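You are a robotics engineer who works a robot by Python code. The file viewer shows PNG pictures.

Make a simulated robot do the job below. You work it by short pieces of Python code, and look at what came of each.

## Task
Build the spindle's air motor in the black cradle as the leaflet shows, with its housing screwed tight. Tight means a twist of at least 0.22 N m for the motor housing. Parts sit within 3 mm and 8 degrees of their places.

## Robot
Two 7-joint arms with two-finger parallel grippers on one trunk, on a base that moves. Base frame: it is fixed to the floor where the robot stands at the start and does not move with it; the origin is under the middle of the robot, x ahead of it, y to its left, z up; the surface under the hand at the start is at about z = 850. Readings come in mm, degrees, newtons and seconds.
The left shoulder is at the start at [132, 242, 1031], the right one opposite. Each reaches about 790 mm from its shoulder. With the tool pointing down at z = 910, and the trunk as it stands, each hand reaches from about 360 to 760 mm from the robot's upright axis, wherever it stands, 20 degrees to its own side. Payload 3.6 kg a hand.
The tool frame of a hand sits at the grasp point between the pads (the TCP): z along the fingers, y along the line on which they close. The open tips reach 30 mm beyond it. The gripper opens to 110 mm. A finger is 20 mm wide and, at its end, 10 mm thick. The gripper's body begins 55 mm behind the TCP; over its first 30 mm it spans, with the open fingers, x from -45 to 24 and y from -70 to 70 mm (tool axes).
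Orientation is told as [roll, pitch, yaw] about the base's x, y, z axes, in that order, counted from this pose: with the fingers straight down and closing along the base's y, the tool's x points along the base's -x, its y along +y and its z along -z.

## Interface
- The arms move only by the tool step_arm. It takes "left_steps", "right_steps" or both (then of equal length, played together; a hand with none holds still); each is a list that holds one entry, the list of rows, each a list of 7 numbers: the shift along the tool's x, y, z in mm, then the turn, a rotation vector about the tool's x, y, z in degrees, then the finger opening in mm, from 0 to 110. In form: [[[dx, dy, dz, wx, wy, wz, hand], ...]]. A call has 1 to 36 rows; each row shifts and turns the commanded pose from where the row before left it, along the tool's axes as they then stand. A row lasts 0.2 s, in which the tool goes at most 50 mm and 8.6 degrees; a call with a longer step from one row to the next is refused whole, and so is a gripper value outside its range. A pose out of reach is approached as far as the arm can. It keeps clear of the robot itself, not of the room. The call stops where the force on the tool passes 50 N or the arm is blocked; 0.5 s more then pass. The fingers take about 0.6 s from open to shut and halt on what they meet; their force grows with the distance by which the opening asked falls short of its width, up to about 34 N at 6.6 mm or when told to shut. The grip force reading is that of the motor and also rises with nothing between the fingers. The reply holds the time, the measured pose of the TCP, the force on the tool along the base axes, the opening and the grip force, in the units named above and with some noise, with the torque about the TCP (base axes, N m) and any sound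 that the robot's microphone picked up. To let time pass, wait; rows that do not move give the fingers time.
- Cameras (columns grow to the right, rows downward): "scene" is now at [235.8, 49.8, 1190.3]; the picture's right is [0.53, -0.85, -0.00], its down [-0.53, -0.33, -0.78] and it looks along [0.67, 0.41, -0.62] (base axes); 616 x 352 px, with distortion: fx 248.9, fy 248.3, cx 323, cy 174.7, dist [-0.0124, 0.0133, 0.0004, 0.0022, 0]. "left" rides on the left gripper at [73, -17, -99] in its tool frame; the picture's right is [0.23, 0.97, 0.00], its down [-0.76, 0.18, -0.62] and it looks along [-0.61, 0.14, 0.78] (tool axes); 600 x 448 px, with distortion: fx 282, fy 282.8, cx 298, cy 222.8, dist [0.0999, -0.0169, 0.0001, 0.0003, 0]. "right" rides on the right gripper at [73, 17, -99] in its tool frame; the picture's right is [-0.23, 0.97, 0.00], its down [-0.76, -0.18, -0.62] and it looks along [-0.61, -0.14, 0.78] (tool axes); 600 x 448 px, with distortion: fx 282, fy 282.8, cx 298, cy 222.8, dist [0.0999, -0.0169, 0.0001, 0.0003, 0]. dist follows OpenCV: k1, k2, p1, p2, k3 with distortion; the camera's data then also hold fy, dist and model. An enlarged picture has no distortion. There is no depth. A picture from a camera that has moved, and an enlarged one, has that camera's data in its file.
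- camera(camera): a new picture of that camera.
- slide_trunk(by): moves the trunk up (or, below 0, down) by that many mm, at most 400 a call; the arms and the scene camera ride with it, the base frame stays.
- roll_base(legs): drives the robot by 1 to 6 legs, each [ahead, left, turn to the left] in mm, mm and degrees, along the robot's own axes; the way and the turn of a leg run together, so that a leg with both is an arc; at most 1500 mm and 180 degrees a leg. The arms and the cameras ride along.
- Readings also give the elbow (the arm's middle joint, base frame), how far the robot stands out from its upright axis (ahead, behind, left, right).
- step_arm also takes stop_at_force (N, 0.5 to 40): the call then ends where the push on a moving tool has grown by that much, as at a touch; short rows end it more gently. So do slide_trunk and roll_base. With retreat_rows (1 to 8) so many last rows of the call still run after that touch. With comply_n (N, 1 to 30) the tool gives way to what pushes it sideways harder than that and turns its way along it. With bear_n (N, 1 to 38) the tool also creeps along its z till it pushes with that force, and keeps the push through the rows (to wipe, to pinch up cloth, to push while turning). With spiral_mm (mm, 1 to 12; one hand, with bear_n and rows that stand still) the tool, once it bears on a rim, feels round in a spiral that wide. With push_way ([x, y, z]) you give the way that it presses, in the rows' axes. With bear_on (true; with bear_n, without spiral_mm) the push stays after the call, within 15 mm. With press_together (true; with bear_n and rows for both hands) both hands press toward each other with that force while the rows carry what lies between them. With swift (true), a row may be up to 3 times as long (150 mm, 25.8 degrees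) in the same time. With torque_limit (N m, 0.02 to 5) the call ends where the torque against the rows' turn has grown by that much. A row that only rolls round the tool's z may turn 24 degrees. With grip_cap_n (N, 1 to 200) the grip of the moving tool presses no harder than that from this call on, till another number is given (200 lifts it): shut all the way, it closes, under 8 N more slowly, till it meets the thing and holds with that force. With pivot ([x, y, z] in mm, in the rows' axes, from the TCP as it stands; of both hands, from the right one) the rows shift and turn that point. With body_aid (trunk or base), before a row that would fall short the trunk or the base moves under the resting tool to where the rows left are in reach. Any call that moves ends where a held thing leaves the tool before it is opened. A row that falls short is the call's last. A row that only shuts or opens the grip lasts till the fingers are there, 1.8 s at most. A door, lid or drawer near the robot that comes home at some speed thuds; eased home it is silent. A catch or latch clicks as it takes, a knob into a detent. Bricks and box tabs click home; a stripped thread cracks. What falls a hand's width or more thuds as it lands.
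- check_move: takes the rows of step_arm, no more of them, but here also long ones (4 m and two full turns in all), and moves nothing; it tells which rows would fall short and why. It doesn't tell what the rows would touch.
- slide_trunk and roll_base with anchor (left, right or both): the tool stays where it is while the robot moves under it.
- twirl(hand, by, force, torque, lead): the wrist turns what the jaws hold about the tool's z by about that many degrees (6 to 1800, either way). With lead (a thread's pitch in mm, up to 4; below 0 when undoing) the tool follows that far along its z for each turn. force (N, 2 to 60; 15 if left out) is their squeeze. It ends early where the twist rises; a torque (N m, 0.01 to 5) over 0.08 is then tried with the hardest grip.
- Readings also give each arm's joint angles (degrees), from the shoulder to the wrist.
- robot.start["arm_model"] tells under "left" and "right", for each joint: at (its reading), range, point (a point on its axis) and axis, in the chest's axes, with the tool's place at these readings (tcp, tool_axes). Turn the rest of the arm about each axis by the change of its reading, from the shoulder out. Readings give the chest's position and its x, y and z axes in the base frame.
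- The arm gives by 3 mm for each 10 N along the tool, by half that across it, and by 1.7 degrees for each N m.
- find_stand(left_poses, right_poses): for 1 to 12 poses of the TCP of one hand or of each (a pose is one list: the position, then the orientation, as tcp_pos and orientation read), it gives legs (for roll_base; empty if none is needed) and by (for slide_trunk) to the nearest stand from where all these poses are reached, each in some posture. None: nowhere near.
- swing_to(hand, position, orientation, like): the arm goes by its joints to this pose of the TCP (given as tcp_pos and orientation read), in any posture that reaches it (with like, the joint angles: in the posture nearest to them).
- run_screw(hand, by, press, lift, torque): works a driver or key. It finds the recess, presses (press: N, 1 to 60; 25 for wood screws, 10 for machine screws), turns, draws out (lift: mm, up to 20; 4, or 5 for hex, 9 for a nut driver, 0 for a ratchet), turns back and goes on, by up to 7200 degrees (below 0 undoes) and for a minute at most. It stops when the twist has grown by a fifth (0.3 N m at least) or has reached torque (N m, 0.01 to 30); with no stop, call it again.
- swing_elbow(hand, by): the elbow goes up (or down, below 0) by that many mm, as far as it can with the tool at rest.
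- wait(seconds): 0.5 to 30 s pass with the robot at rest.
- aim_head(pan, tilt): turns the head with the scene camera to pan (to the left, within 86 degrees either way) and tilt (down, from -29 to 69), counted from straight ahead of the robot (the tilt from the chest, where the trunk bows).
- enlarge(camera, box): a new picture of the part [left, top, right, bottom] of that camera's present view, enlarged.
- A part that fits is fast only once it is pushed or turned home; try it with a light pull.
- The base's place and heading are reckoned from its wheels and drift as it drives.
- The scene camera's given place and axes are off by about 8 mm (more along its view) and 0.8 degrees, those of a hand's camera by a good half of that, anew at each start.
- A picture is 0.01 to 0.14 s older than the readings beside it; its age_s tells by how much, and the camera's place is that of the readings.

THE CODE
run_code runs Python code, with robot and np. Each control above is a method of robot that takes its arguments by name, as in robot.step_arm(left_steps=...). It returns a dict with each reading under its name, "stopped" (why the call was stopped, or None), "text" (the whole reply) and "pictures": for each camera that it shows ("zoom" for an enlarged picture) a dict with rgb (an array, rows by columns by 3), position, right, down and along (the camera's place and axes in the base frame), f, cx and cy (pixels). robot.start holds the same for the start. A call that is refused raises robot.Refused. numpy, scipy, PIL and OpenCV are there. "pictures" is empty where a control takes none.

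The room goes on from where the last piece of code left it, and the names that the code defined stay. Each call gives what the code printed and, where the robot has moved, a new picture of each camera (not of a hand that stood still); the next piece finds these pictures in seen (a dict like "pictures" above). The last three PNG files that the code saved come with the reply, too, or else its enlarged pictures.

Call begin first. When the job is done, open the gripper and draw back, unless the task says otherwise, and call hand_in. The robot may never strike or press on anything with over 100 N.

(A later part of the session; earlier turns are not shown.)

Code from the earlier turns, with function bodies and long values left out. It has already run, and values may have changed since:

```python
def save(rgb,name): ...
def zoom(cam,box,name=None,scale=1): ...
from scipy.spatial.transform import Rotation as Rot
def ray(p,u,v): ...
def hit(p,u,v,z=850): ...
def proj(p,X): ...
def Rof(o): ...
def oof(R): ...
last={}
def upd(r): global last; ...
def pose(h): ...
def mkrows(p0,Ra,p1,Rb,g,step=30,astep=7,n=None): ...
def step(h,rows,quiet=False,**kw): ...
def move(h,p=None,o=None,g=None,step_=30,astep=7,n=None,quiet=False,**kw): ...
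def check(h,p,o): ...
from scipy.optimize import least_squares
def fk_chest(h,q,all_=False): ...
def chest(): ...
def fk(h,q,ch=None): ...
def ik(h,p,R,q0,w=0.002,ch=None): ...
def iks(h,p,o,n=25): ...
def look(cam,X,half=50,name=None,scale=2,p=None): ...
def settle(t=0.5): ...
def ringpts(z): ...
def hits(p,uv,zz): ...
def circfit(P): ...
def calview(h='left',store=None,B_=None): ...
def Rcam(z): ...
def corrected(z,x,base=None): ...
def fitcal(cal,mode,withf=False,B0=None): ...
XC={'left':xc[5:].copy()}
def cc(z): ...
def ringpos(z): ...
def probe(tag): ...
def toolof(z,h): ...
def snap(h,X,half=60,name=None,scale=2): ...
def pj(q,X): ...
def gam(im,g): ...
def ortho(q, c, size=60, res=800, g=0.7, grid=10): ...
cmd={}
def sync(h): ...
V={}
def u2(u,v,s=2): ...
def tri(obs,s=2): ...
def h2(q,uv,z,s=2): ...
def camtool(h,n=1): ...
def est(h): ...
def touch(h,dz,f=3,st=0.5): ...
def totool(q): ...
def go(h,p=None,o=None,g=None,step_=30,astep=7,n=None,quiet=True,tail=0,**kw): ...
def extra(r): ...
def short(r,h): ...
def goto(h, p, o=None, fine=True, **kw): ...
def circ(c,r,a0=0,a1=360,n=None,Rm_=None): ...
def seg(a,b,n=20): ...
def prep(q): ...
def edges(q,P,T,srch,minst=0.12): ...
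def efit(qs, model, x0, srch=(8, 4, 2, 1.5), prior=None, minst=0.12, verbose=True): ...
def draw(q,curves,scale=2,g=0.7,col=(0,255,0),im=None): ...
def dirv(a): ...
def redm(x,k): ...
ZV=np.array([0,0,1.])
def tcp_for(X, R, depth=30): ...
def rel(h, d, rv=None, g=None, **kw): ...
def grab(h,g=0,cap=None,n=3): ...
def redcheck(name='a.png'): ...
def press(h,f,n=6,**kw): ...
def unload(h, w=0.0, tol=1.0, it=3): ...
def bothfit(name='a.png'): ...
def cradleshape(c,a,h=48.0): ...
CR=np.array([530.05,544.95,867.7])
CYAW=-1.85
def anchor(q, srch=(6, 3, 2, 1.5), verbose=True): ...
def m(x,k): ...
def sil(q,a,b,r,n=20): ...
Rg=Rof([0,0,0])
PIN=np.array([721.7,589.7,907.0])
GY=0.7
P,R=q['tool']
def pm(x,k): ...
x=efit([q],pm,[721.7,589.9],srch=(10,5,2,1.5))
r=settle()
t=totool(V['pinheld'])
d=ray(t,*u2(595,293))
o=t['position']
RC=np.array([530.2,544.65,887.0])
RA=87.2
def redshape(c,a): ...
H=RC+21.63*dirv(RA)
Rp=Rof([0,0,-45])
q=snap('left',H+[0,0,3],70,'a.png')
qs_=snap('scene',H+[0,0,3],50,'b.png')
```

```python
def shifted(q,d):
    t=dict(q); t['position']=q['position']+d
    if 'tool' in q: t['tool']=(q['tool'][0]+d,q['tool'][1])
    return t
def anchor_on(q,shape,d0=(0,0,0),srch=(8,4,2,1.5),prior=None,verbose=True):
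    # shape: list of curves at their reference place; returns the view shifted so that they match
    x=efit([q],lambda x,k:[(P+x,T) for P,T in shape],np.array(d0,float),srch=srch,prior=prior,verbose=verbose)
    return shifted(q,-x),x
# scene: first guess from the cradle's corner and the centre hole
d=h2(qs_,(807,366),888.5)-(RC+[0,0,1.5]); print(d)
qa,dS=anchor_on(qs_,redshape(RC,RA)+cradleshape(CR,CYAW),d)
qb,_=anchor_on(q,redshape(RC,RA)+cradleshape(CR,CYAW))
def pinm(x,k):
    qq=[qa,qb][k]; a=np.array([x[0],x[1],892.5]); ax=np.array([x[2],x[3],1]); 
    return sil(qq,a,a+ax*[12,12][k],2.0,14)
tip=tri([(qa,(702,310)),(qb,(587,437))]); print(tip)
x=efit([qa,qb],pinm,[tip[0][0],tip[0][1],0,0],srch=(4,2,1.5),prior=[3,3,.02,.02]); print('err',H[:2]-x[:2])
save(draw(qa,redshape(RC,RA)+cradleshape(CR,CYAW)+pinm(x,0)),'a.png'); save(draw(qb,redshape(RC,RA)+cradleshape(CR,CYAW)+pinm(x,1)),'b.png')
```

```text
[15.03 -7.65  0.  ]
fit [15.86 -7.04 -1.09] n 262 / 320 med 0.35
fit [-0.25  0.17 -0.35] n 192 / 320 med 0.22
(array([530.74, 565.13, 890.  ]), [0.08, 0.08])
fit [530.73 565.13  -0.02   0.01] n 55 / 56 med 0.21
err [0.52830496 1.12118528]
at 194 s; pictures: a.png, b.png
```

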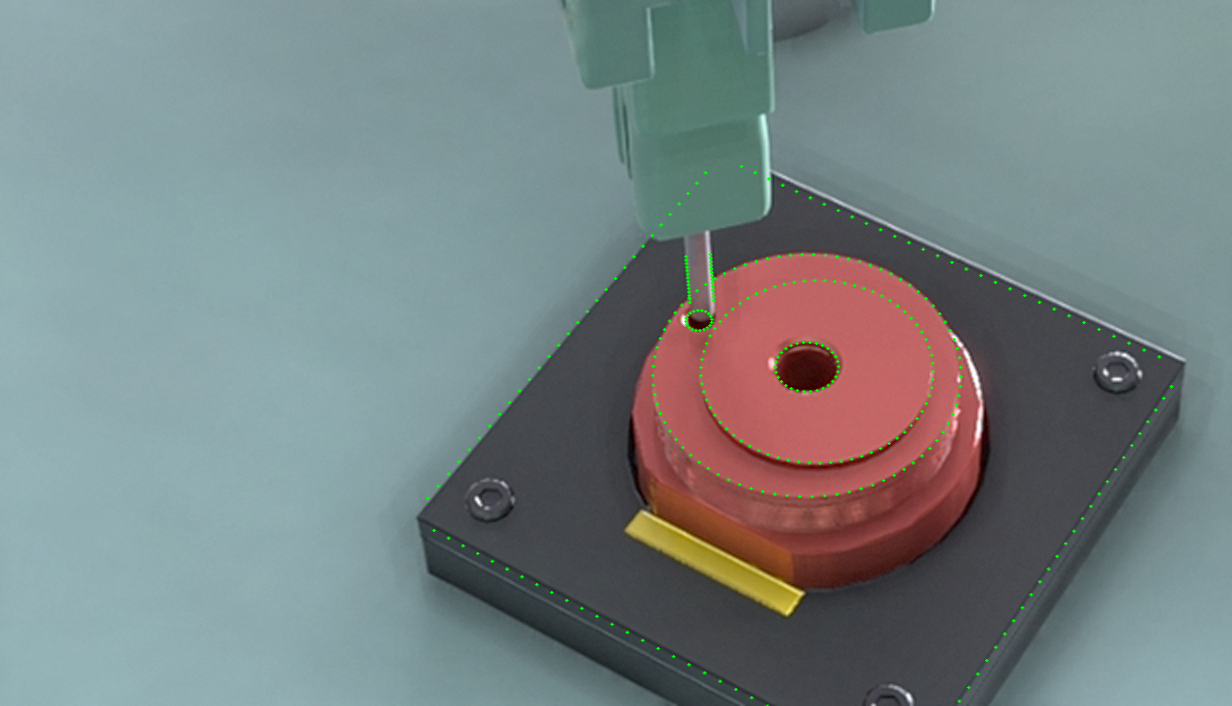

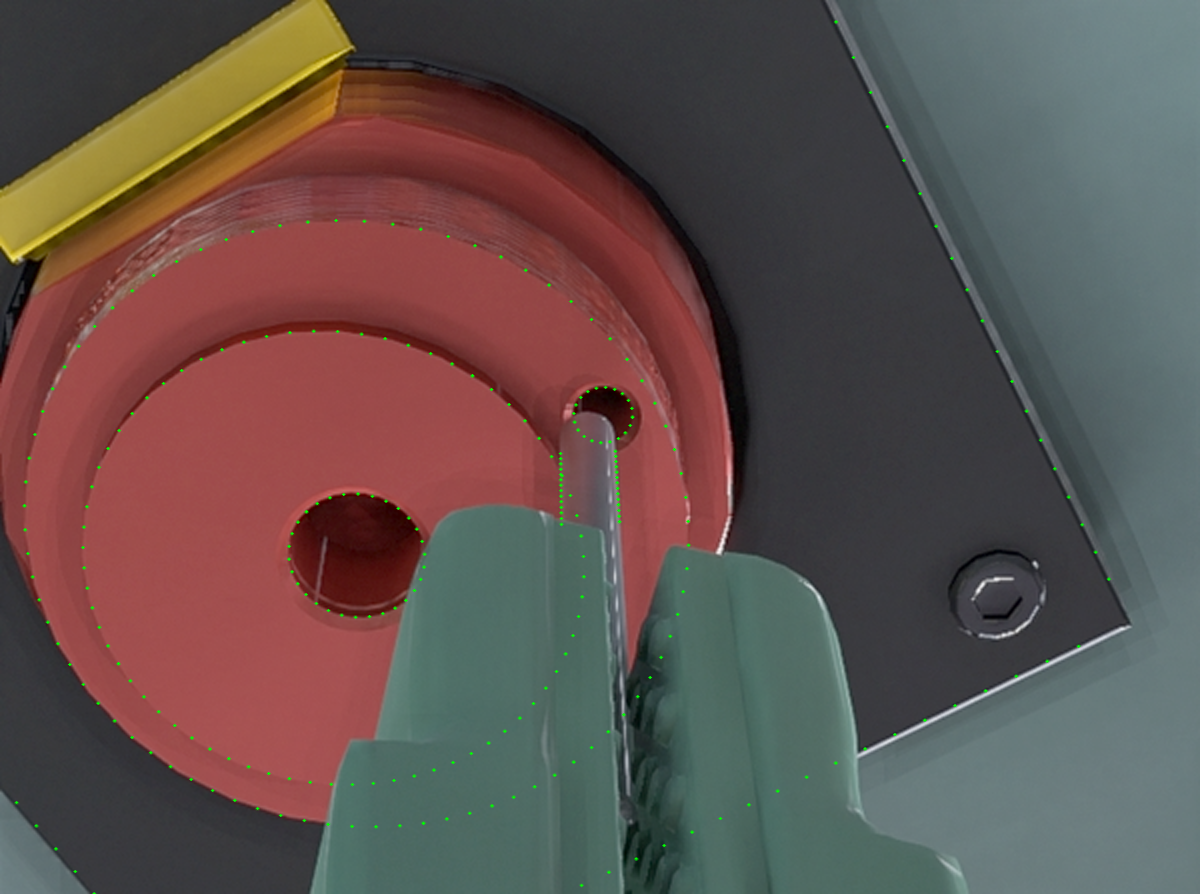

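```python
BR=np.array([470.0,383.2,860.0])
zB=look('scene',BR+dS,50); zR=look('scene',np.array([723,620,890])+dS,50,'a.png'); zC=look('scene',CR+dS+[0,0,5],50)
def viewx(z,x): return corrected(z,x)
# start: translation from the anchor
x0=np.r_[Rcam(zC).T@(-dS),0,0,0]
def sc_fit(items,x0,srch=(8,5,3,2,1.5)):
    x=x0.copy()
    for sr in srch:
        E=[]
        for z,shape in items:
            prep(z); P=np.concatenate([s[0] for s in shape]);T=np.concatenate([s[1] for s in shape]); E.append((z,P,edges(viewx(z,x),P,T,sr)))
        def f(v): return np.concatenate([(((pj(viewx(z,v),P)-e[0])*e[1]).sum(1))[e[2]] for z,P,e in E])
        s=least_squares(f,x,loss='cauchy',f_scale=max(0.4,sr/5)); x=s.x
    print(x.round(3),np.median(np.abs(s.fun))); return x
x1=sc_fit([(zC,redshape(RC,RA)+cradleshape(CR,CYAW))],x0)
rp=ringpts(zB); print('bearing seen at',circfit(hits(viewx(zB,x1),rp[0],860)))
save(draw(viewx(zC,x1),redshape(RC,RA)+cradleshape(CR,CYAW)),'b.png')
save(draw(viewx(zR,x1),[circ([723.8,649.7,934.5],3),circ([723.8,649.9,918],5),circ([721.5,589.9,869.6],3.25)]),'a.png')
```

```text
[-5.925 -1.146 -7.961 -0.92  -0.864  0.389] 0.1997646685315454
bearing seen at (array([468.74422333, 383.58417614]), np.float64(10.463854472878662), np.float64(0.02268982878129865))
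at 194 s; pictures: b.png, a.png
```

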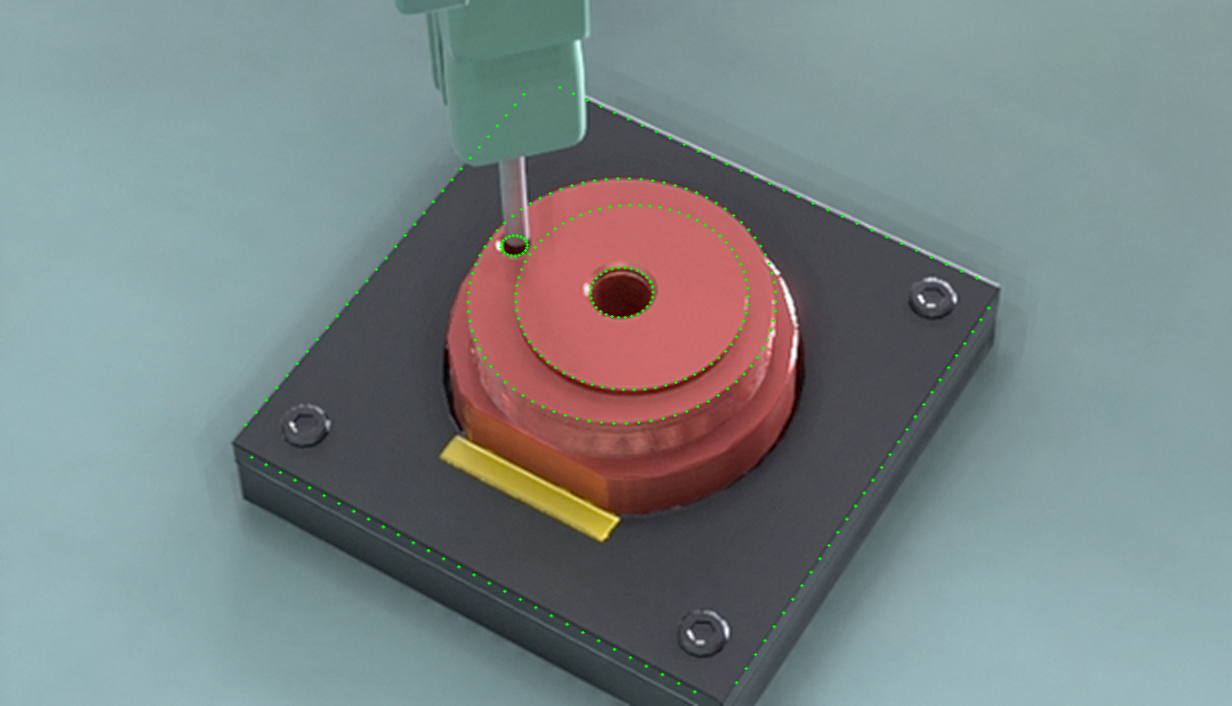

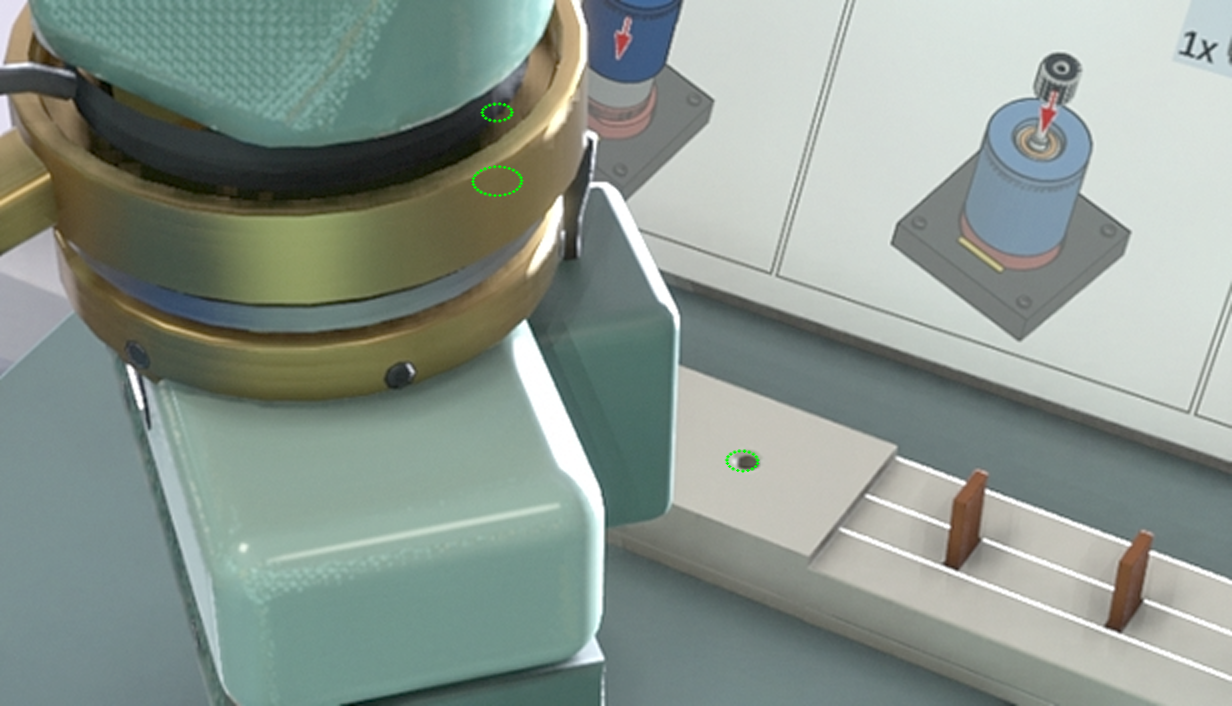

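```python
x2=sc_fit([(zC,redshape(RC,RA)+cradleshape(CR,CYAW)),(zB,[circ(BR,10.5,n=60),circ(BR,7.45,n=40)]),(zR,[circ([721.5,589.9,869.6],3.25)])],x1,srch=(6,4,3,2,1.5))
XC['scene']=x2
def pinerr(show=True):
    q=snap('left',H+[0,0,3],70); s_=snap('scene',CR+[0,0,20],50)
    qa,_=anchor_on(s_,redshape(RC,RA)+cradleshape(CR,CYAW),srch=(6,3,2,1.5),verbose=False)
    qb,_=anchor_on(q,redshape(RC,RA)+cradleshape(CR,CYAW),verbose=False)
    P,R=qb['tool']; g0=P+R@PT
    def pinm(x,k):
        qq=[qa,qb][k]; a=np.array([x[0],x[1],max(g0[2]+2.5,892)]); ax=np.array([x[2],x[3],1]); 
        return sil(qq,a,a+ax*10,2.0,14)
    x=efit([qa,qb],pinm,[g0[0],g0[1],0,0],srch=(5,3,2,1.5),prior=[3,3,.02,.02]); print('err',H[:2]-x[:2],'tip z',g0[2], 'pin in tool',R.T@(np.r_[x[:2],g0[2]]-P))
    if show: save(np.hstack([draw(qa,redshape(RC,RA)+pinm(x,0))[:700,300:900],draw(qb,redshape(RC,RA)+pinm(x,1))[100:800,300:900]]),'a.png')
    return H[:2]-x[:2]
P,R=qb['tool']; PT=R.T@(np.array([530.73,565.13,889.4])-P); print(PT)
e=pinerr(False)
for i in range(3):
    if np.linalg.norm(e)<0.3: break
    rel('left',[e[0],e[1],0]); settle(); e=pinerr()
```

```text
[-1.868 -0.563 -7.648 -0.855 -1.338  0.123] 0.21451415330025747
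[-0.56436092  0.50892969 64.60838561]
fit [529.98 565.53   0.07  -0.03] n 56 / 56 med 0.26
err [1.27801949 0.72193161] tip z 889.4021561248572 pin in tool [ 0.25168151  0.25965837 64.60908627]
fit [532.01 565.7   -0.    -0.  ] n 56 / 56 med 0.27
err [-0.74959045  0.5535107 ] tip z 888.89225616233 pin in tool [-0.42185216  0.47630714 64.60849418]
fit [531.09 566.07   0.01   0.  ] n 56 / 56 med 0.23
err [0.16191378 0.1847394 ] tip z 888.4580102855368 pin in tool [-0.46370539  0.46323765 64.60838583]
at 196 s; pictures: scene, a.png
```

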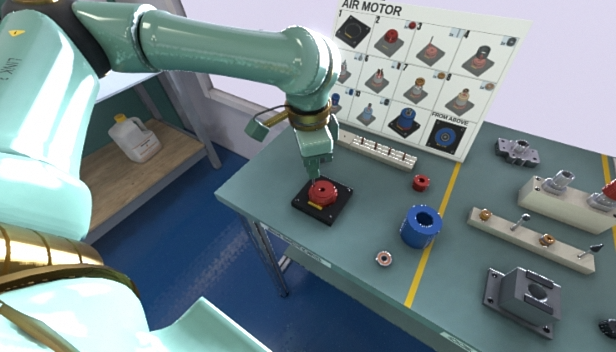

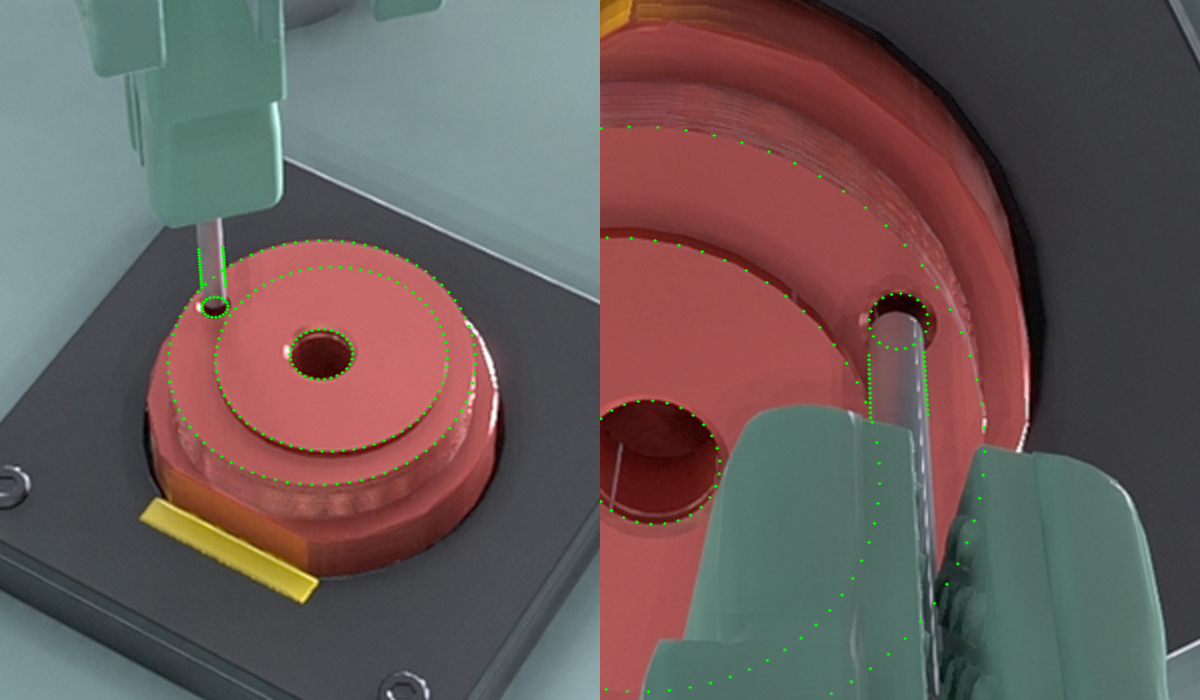

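```python
def where(h='left',shape=None,X=None,half=110,name=None):
    shape=shape or (redshape(RC,RA)+cradleshape(CR,CYAW))
    q=snap(h,CR+[0,0,15] if X is None else X,half); qb,_=anchor_on(q,shape,verbose=False)
    if name: save(draw(qb,shape),name)
    return qb
r=touch('left',16,4); r=settle(); print(r['left_mean force'])
qb=where(name='a.png'); P,R=qb['tool']; print('tip',P+R@PT)
```

```text
left t 202.0 pos [530.6, 566.4, 941.3] ori [0.2, -0.1, -45.1] F [-0.4, 0.0, 1.4] M [0.04, 0.03, -0.04] w 2.3 gf 34.9 stopped: stopped in row 29 (left hand): the force on the tool changed by as muc
[0.28, -0.18, 1.36]
tip [530.99889585 566.18859847 876.55107183]
at 203 s; pictures: scene, left, a.png
```

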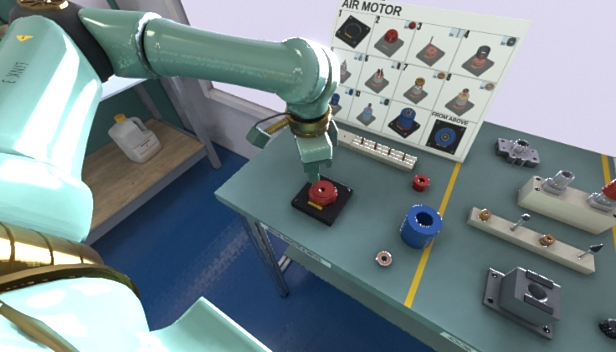

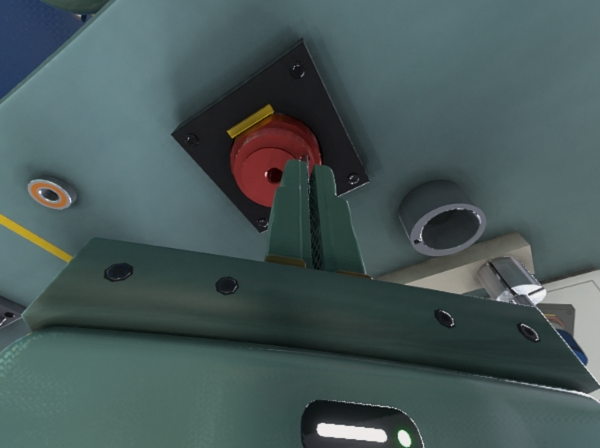

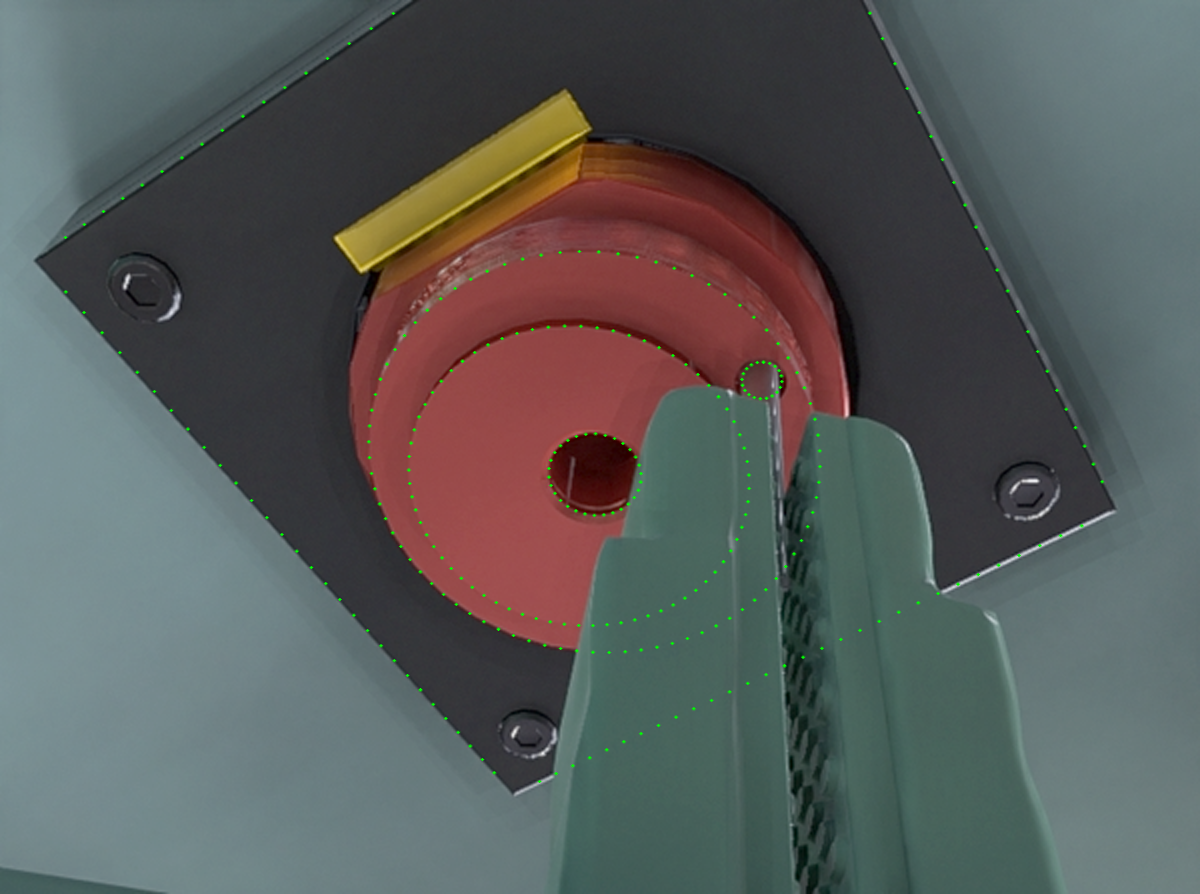

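```python
r=press('left',8); qb=where(); P,R=qb['tool']; print('tip',P+R@PT)
unload('left',0)
step('left',[[0,0,0,0,0,0,30]]*2)
rel('left',[0,0,30],step_=6); settle()
V['p1']=where(X=H+[0,0,20],half=100,name='a.png'); s_=snap('scene',CR+[0,0,30],50); V['p1s'],_=anchor_on(s_,redshape(RC,RA)+cradleshape(CR,CYAW),srch=(6,3,2,1.5))
save(draw(V['p1s'],[]),'b.png')
go('left',[625,625,965],[0,0,0],g=80); settle(); V['cy0']=snap('left',[642,623,875],80,'c.png')
```

```text
left t 203.9 pos [531.3, 567.0, 941.8] ori [0.2, -0.1, -45.1] F [-0.8, 0.0, 5.8] M [0.06, 0.07, -0.04] w 2.3 gf 33.5 stopped: None
  mean F [-0.7, 0.46, 7.0]
tip [531.10526883 566.11818454 876.44097593]
unloaded [0.45 1.28 1.27] [530.5 566.5 942.4]
left t 208.1 pos [530.6, 565.9, 941.9] ori [0.2, -0.1, -45.1] F [-1.0, 0.3, 0.1] M [0.0, 0.0, -0.02] w 30.5 gf 0.0 stopped: None
fit [ 0.15  0.22 -0.51] n 281 / 320 med 0.32
at 212 s; pictures: scene, left, a.png, b.png, c.png
```

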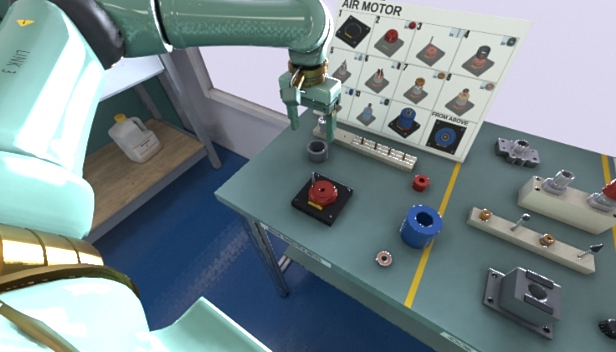

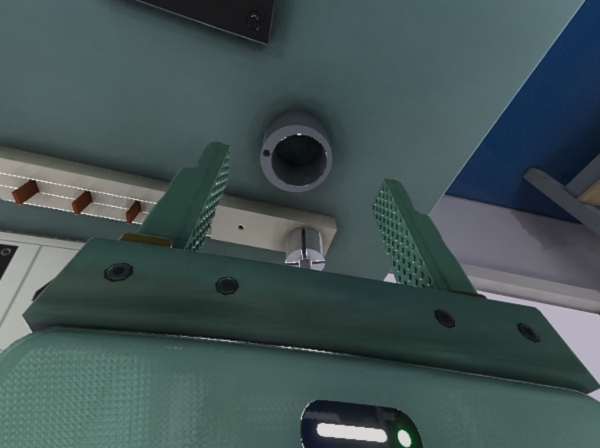

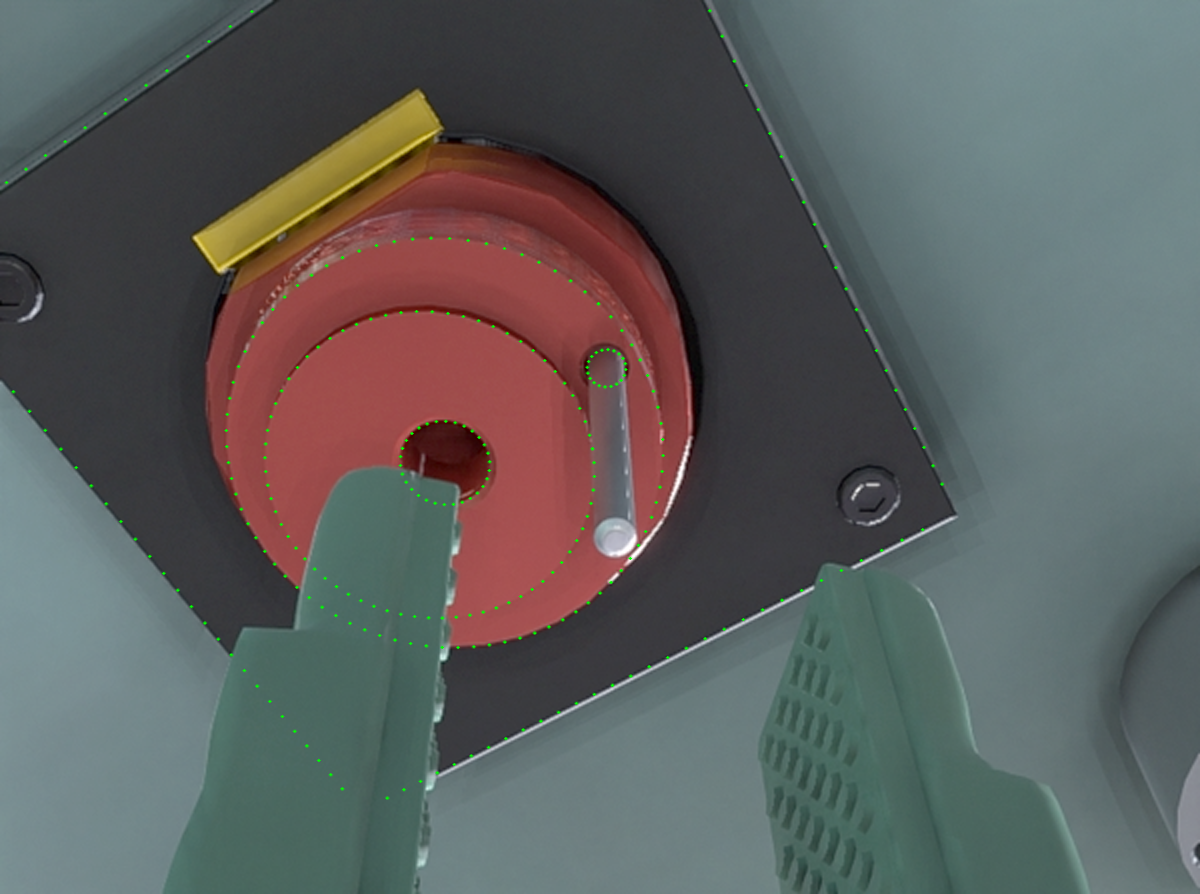

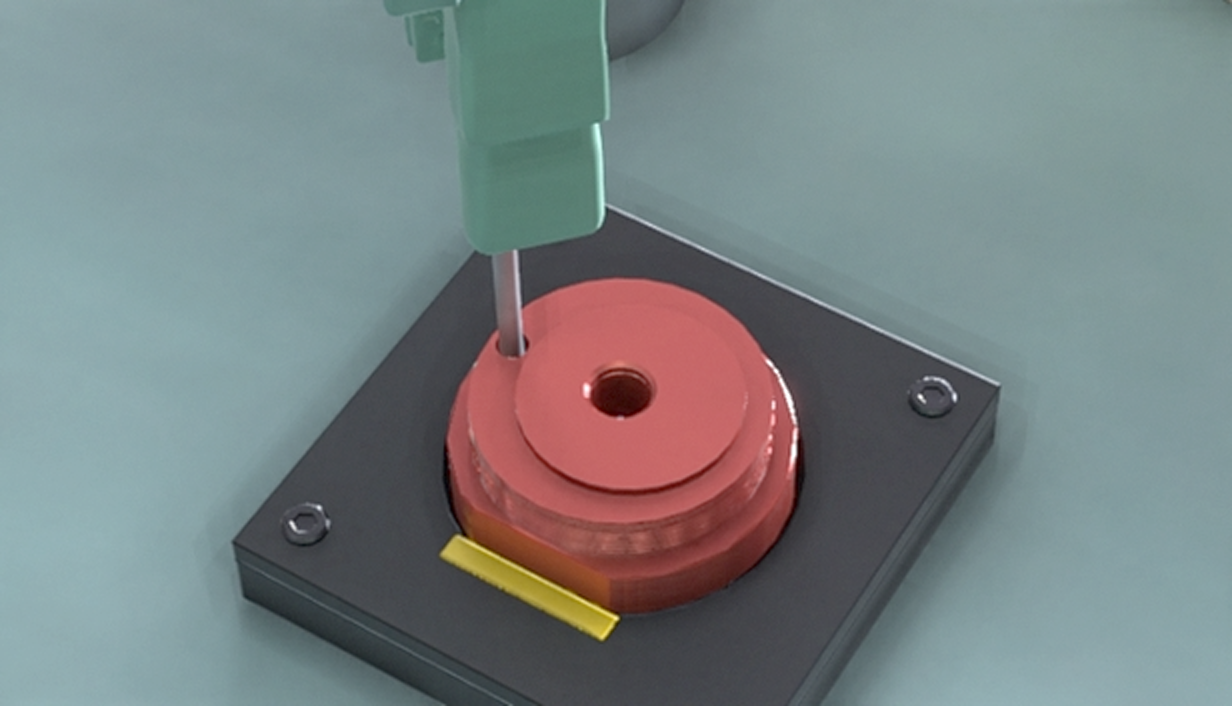

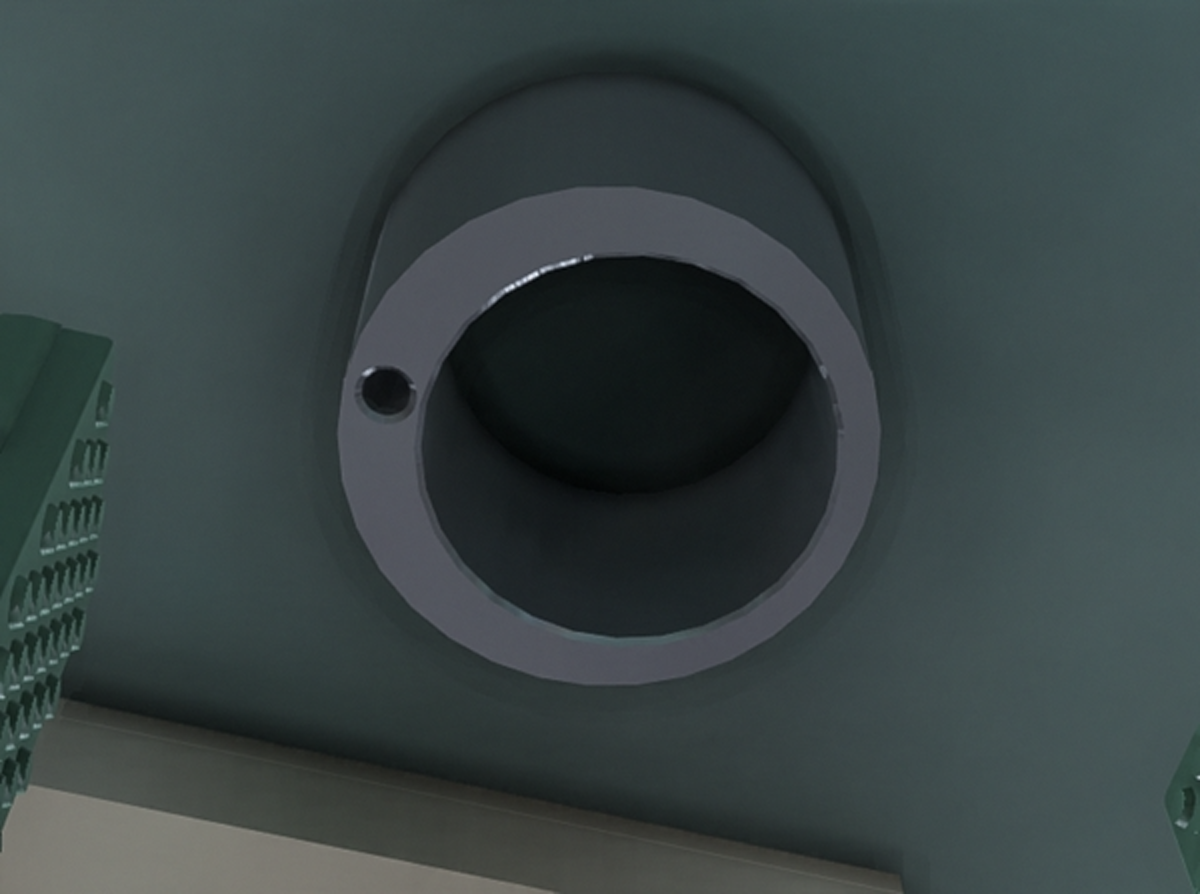

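```python
print('pin top',h2(V['p1'],(615,538),928.8))
go('left',[638,635,970],[0,0,-110]); settle(); V['cy1']=snap('left',[640,623,875],80)
go('left',[645,618,970],[0,0,138]); settle(); V['cy2']=snap('left',[640,623,875],80); short(last,'left')
qs=[V['cy0'],V['cy1'],V['cy2']]
c0=h2(qs[0],(610,436),883.2); ph=h2(qs[0],(386,393),883.2); print(c0,ph)
def cylm(x,k):
    c=np.array(x[:3])+np.r_[x[10+2*k:12+2*k],0]; a=x[3]
    return [circ(c,x[4],n=90),circ(c-dirv(a)*x[5],x[6],n=70),circ(c+dirv(a)*x[7]+ZV*x[9],x[8],n=24)]
a0=np.degrees(np.arctan2(*(ph-c0)[1::-1]))
xcy=efit(qs,cylm,np.r_[c0[0]+1,c0[1],883.2,a0,25,2,19.8,21.6,2.3,-0.5,np.zeros(6)],srch=(14,8,4,2,1.5),prior=[5]*10+[.3]*6)
save(np.hstack([draw(q,cylm(xcy,k),1.5) for k,q in list(enumerate(qs))[1:]]),'a.png'); save(draw(qs[0],cylm(xcy,0)),'b.png')
```

```text
pin top [530.78 566.55 928.8 ]
left t 220.8 pos [644.6, 618.5, 967.9] ori [0.3, 0.1, 137.7] F [-0.5, 0.8, 0.3] M [0.02, 0.01, 0.01] w 79.8 gf 0.1 stopped: None
[637.56 622.83 883.2 ] [637.89 601.74 883.2 ]
fit [639.9  623.17 882.35 -93.77  25.52   2.05  19.63  21.54   2.25  -0.45  -0.07   0.01   0.01  -0.08   0.97   0.06] n 546 / 552 med 0.37
at 221 s; pictures: scene, left, a.png, b.png
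```

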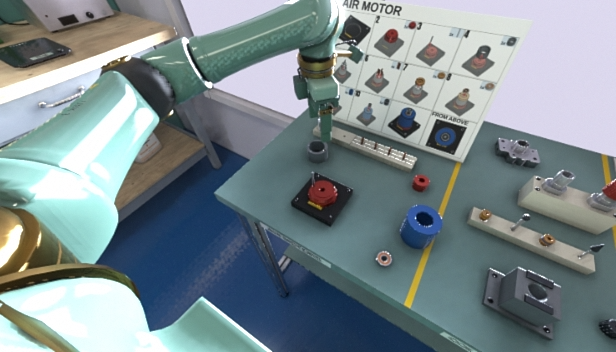

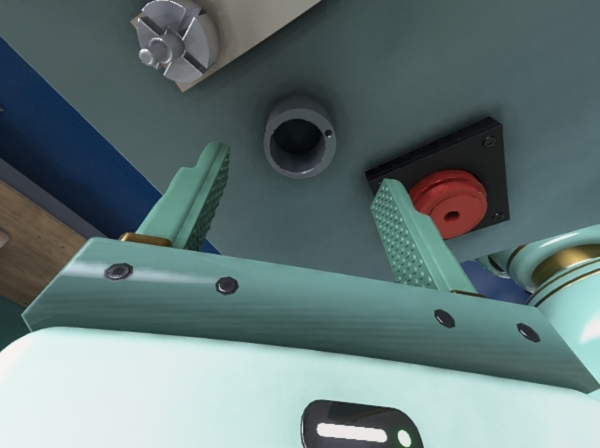

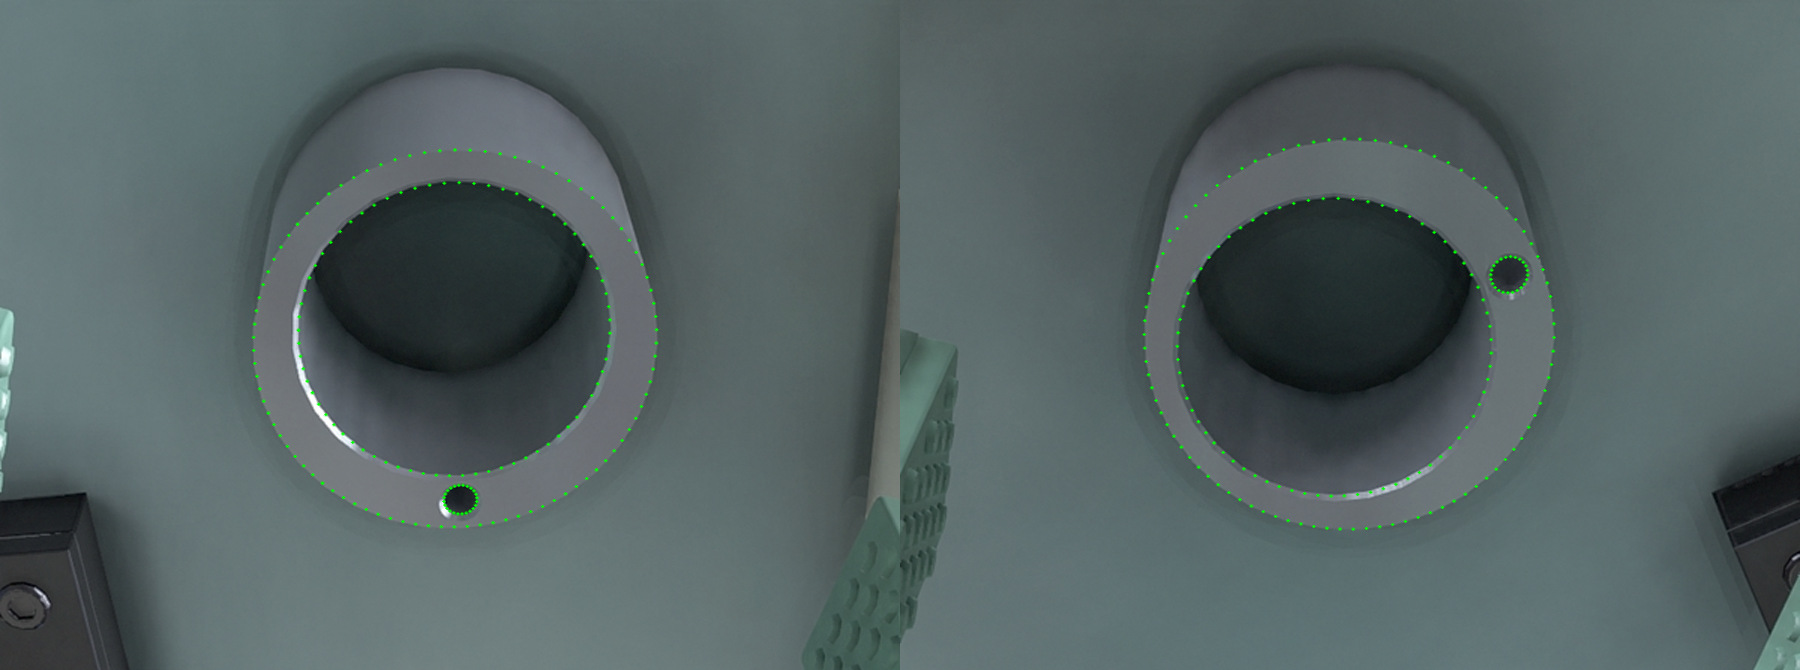

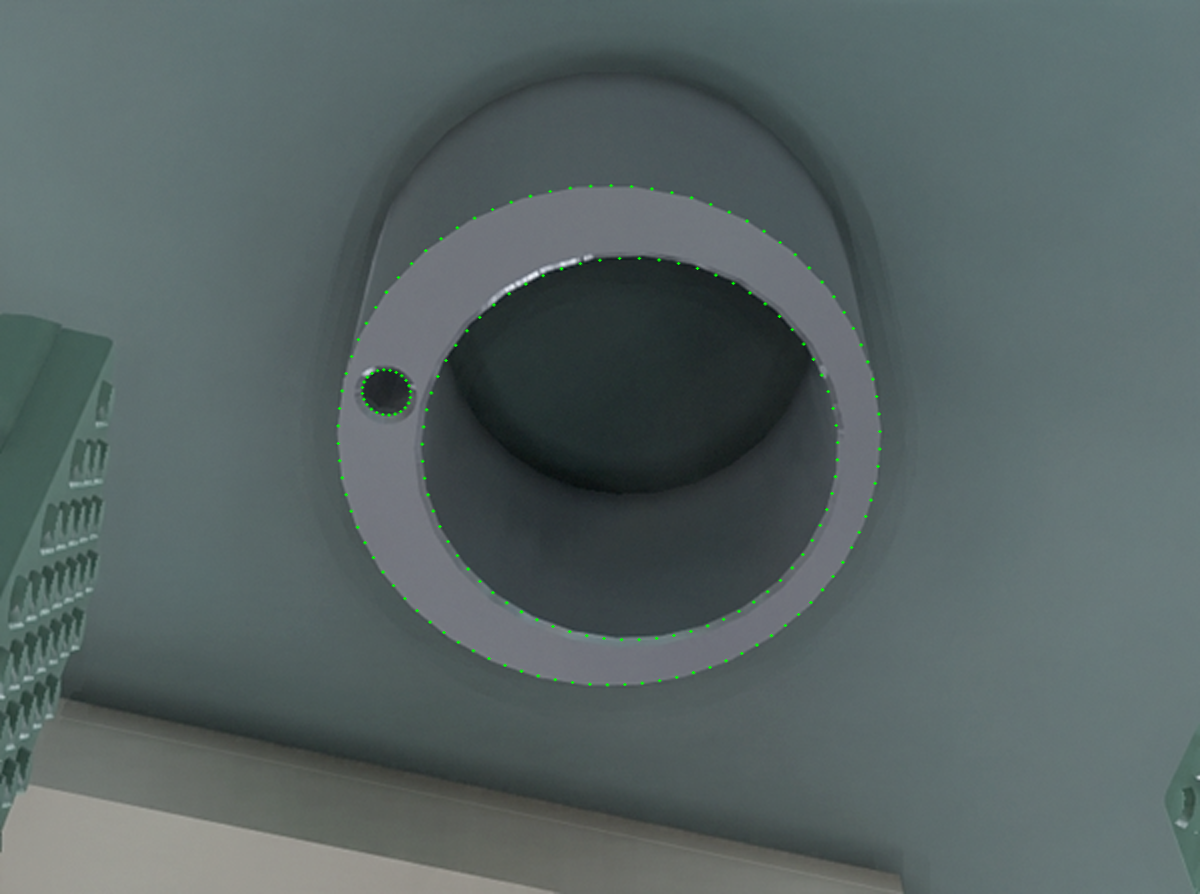

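```python
def Rtilt(tx,ty): return Rot.from_rotvec([tx,ty,0],degrees=True).as_matrix()
def xform(curves,c,a,tx=0,ty=0):
    M=Rtilt(tx,ty)@Rot.from_euler('z',a,degrees=True).as_matrix()
    return [(P@M.T+np.array(c,float),T@M.T) for P,T in curves]
CYL=[circ([0,0,0],25.56,n=90),circ([-2.03,0,-0.1],19.68,n=70),circ([21.6,0,-0.5],2.25,n=24)]
def locate(h,shape,c,a,half=90,name=None,srch=(14,7,3,1.5),fita=True):
    q=snap(h,c,half); P,R=q['tool']
    x=efit([q],lambda x,k:xform(shape,x[:3],x[3]),np.r_[c,a],srch=srch,prior=[20,20,20,50 if fita else 0.01])
    print(' tool',P.round(2),oof(R).round(2),'rel',(R.T@(x[:3]-P)).round(2))
    if name: save(draw(q,xform(shape,x[:3],x[3])),name)
    return x,P,R,q
def centre_over(h,shape,c,a,depth,name='a.png',half=90,fita=True,gx=0,tol=0.3,it=3):
    # bring the part's origin onto the grip's middle line, 'depth' along the tool
    for i in range(it):
        x,P,R,q=locate(h,shape,c,a,half,name,fita=fita)
        e=x[:3]-(P+R@[gx,GYs[h],depth])
        if np.linalg.norm(e[:2])<tol and abs(e[2])<1: break
        if i<it-1: rel(h,e,step_=5); settle()
    print(' left-over',e.round(2)); return x,P,R
GYs={'left':0.65}; GY=0.65
Rg=Rof([0,0,138]); CY0=np.array([640.1,623.2,882.4])
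goto('left',tcp_for(CY0,Rg,36),Rg,g=70,step_=15)
x,P,R=centre_over('left',CYL,CY0,-93.8,36)
rel('left',[0,0,-26],step_=3,stop_at_force=4); settle()
x,P,R,q=locate('left',CYL,CY0,-93.8,120,'a.png')
```

```text
fit [639.19 623.17 882.4  -93.7 ] n 178 / 184 med 0.32
 tool [639.92 622.93 917.5 ] [  0.37   0.08 137.92] rel [-0.75  0.08 35.1 ]
fit [638.59 623.91 881.98 -93.71] n 180 / 184 med 0.32
 tool [638.75 624.55 918.29] [ -0.1    0.22 138.37] rel [ 0.16  0.65 36.31]
 left-over [ 0.12 -0.11 -0.31]
fit [640.09 622.67 884.01 -93.7 ] n 173 / 184 med 0.36
 tool [641.1  622.76 894.27] [ -0.09   0.16 138.33] rel [-0.72  0.75 10.26]
at 227 s; pictures: scene, left, a.png
```

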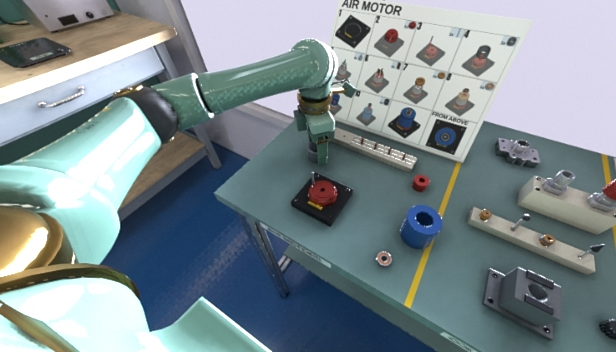

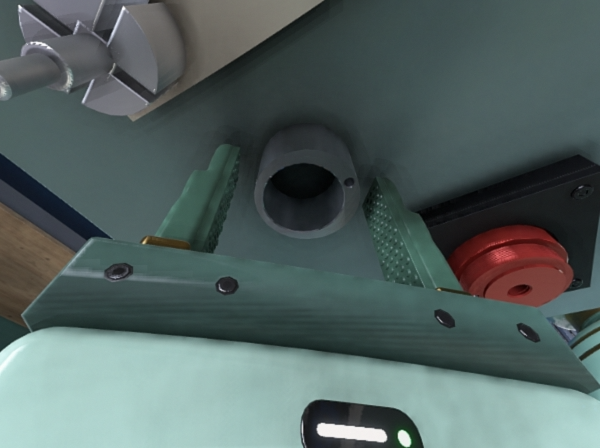

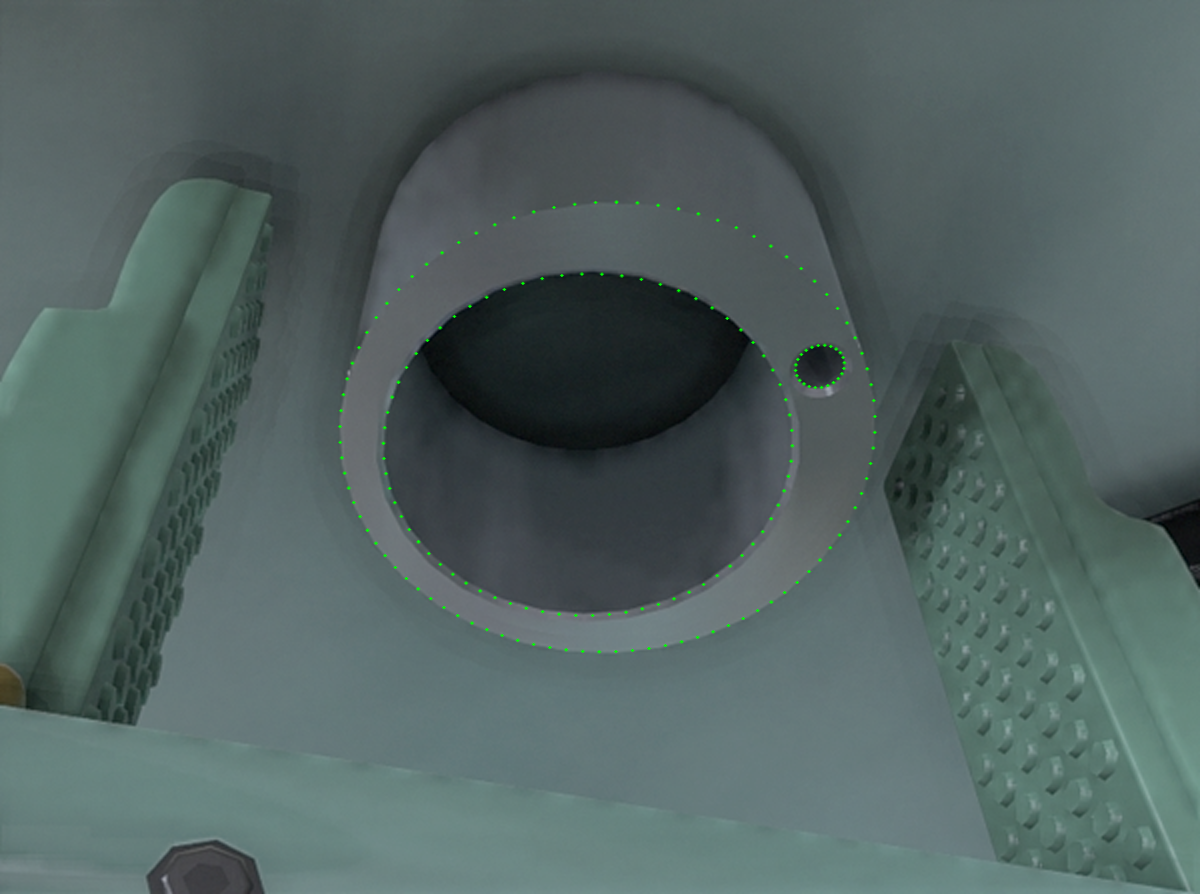

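```python
grab('left',0)
rel('left',[0,0,20],step_=4); rel('left',[0,0,80],step_=20); r=settle(); print(r['left_mean force'])
go('left',[590,585,995],[0,0,-132],step_=15)
Rp=Rof([0,0,-41.1])
go('left',tcp_for(RC+[0,0,108],Rp,0),Rp,step_=15)
goto('left',RC+[0,0,928.8+4+41.3-887]-Rp@[-0.7,0.65,0],Rp,step_=5)
q=snap('left',RC+[0,0,55],150); s_=snap('scene',RC+[0,0,45],55); P,R=q['tool']
x=efit([q],lambda x,k:xform(CYL,x[:3],x[3],x[4],x[5]),np.r_[P+R@[-0.7,0.65,10.3],87.2,0,0],srch=(8,4,2,1.5))
print(R.T@(x[:3]-P),oof(R))
save(draw(q,xform(CYL,x[:3],x[3],x[4],x[5])+redshape(RC,RA)+cradleshape(CR,CYAW)),'a.png'); save(draw(s_,xform(CYL,x[:3],x[3],x[4],x[5])+redshape(RC,RA)),'b.png')
```

```text
left t 228.2 pos [640.6, 623.6, 892.9] ori [-0.1, 0.1, 138.4] F [-0.3, 1.0, 0.1] M [0.0, -0.02, -0.01] w 50.0 gf 34.0 stopped: None
[-0.22, 0.42, -1.8]
fit [528.25 545.09 964.26  86.67  -0.08  -0.2 ] n 181 / 184 med 0.29
[-0.93764626  0.50245325 10.17488393] [  0.1019494    0.15548073 -41.04401369]
at 240 s; pictures: scene, left, a.png, b.png
```

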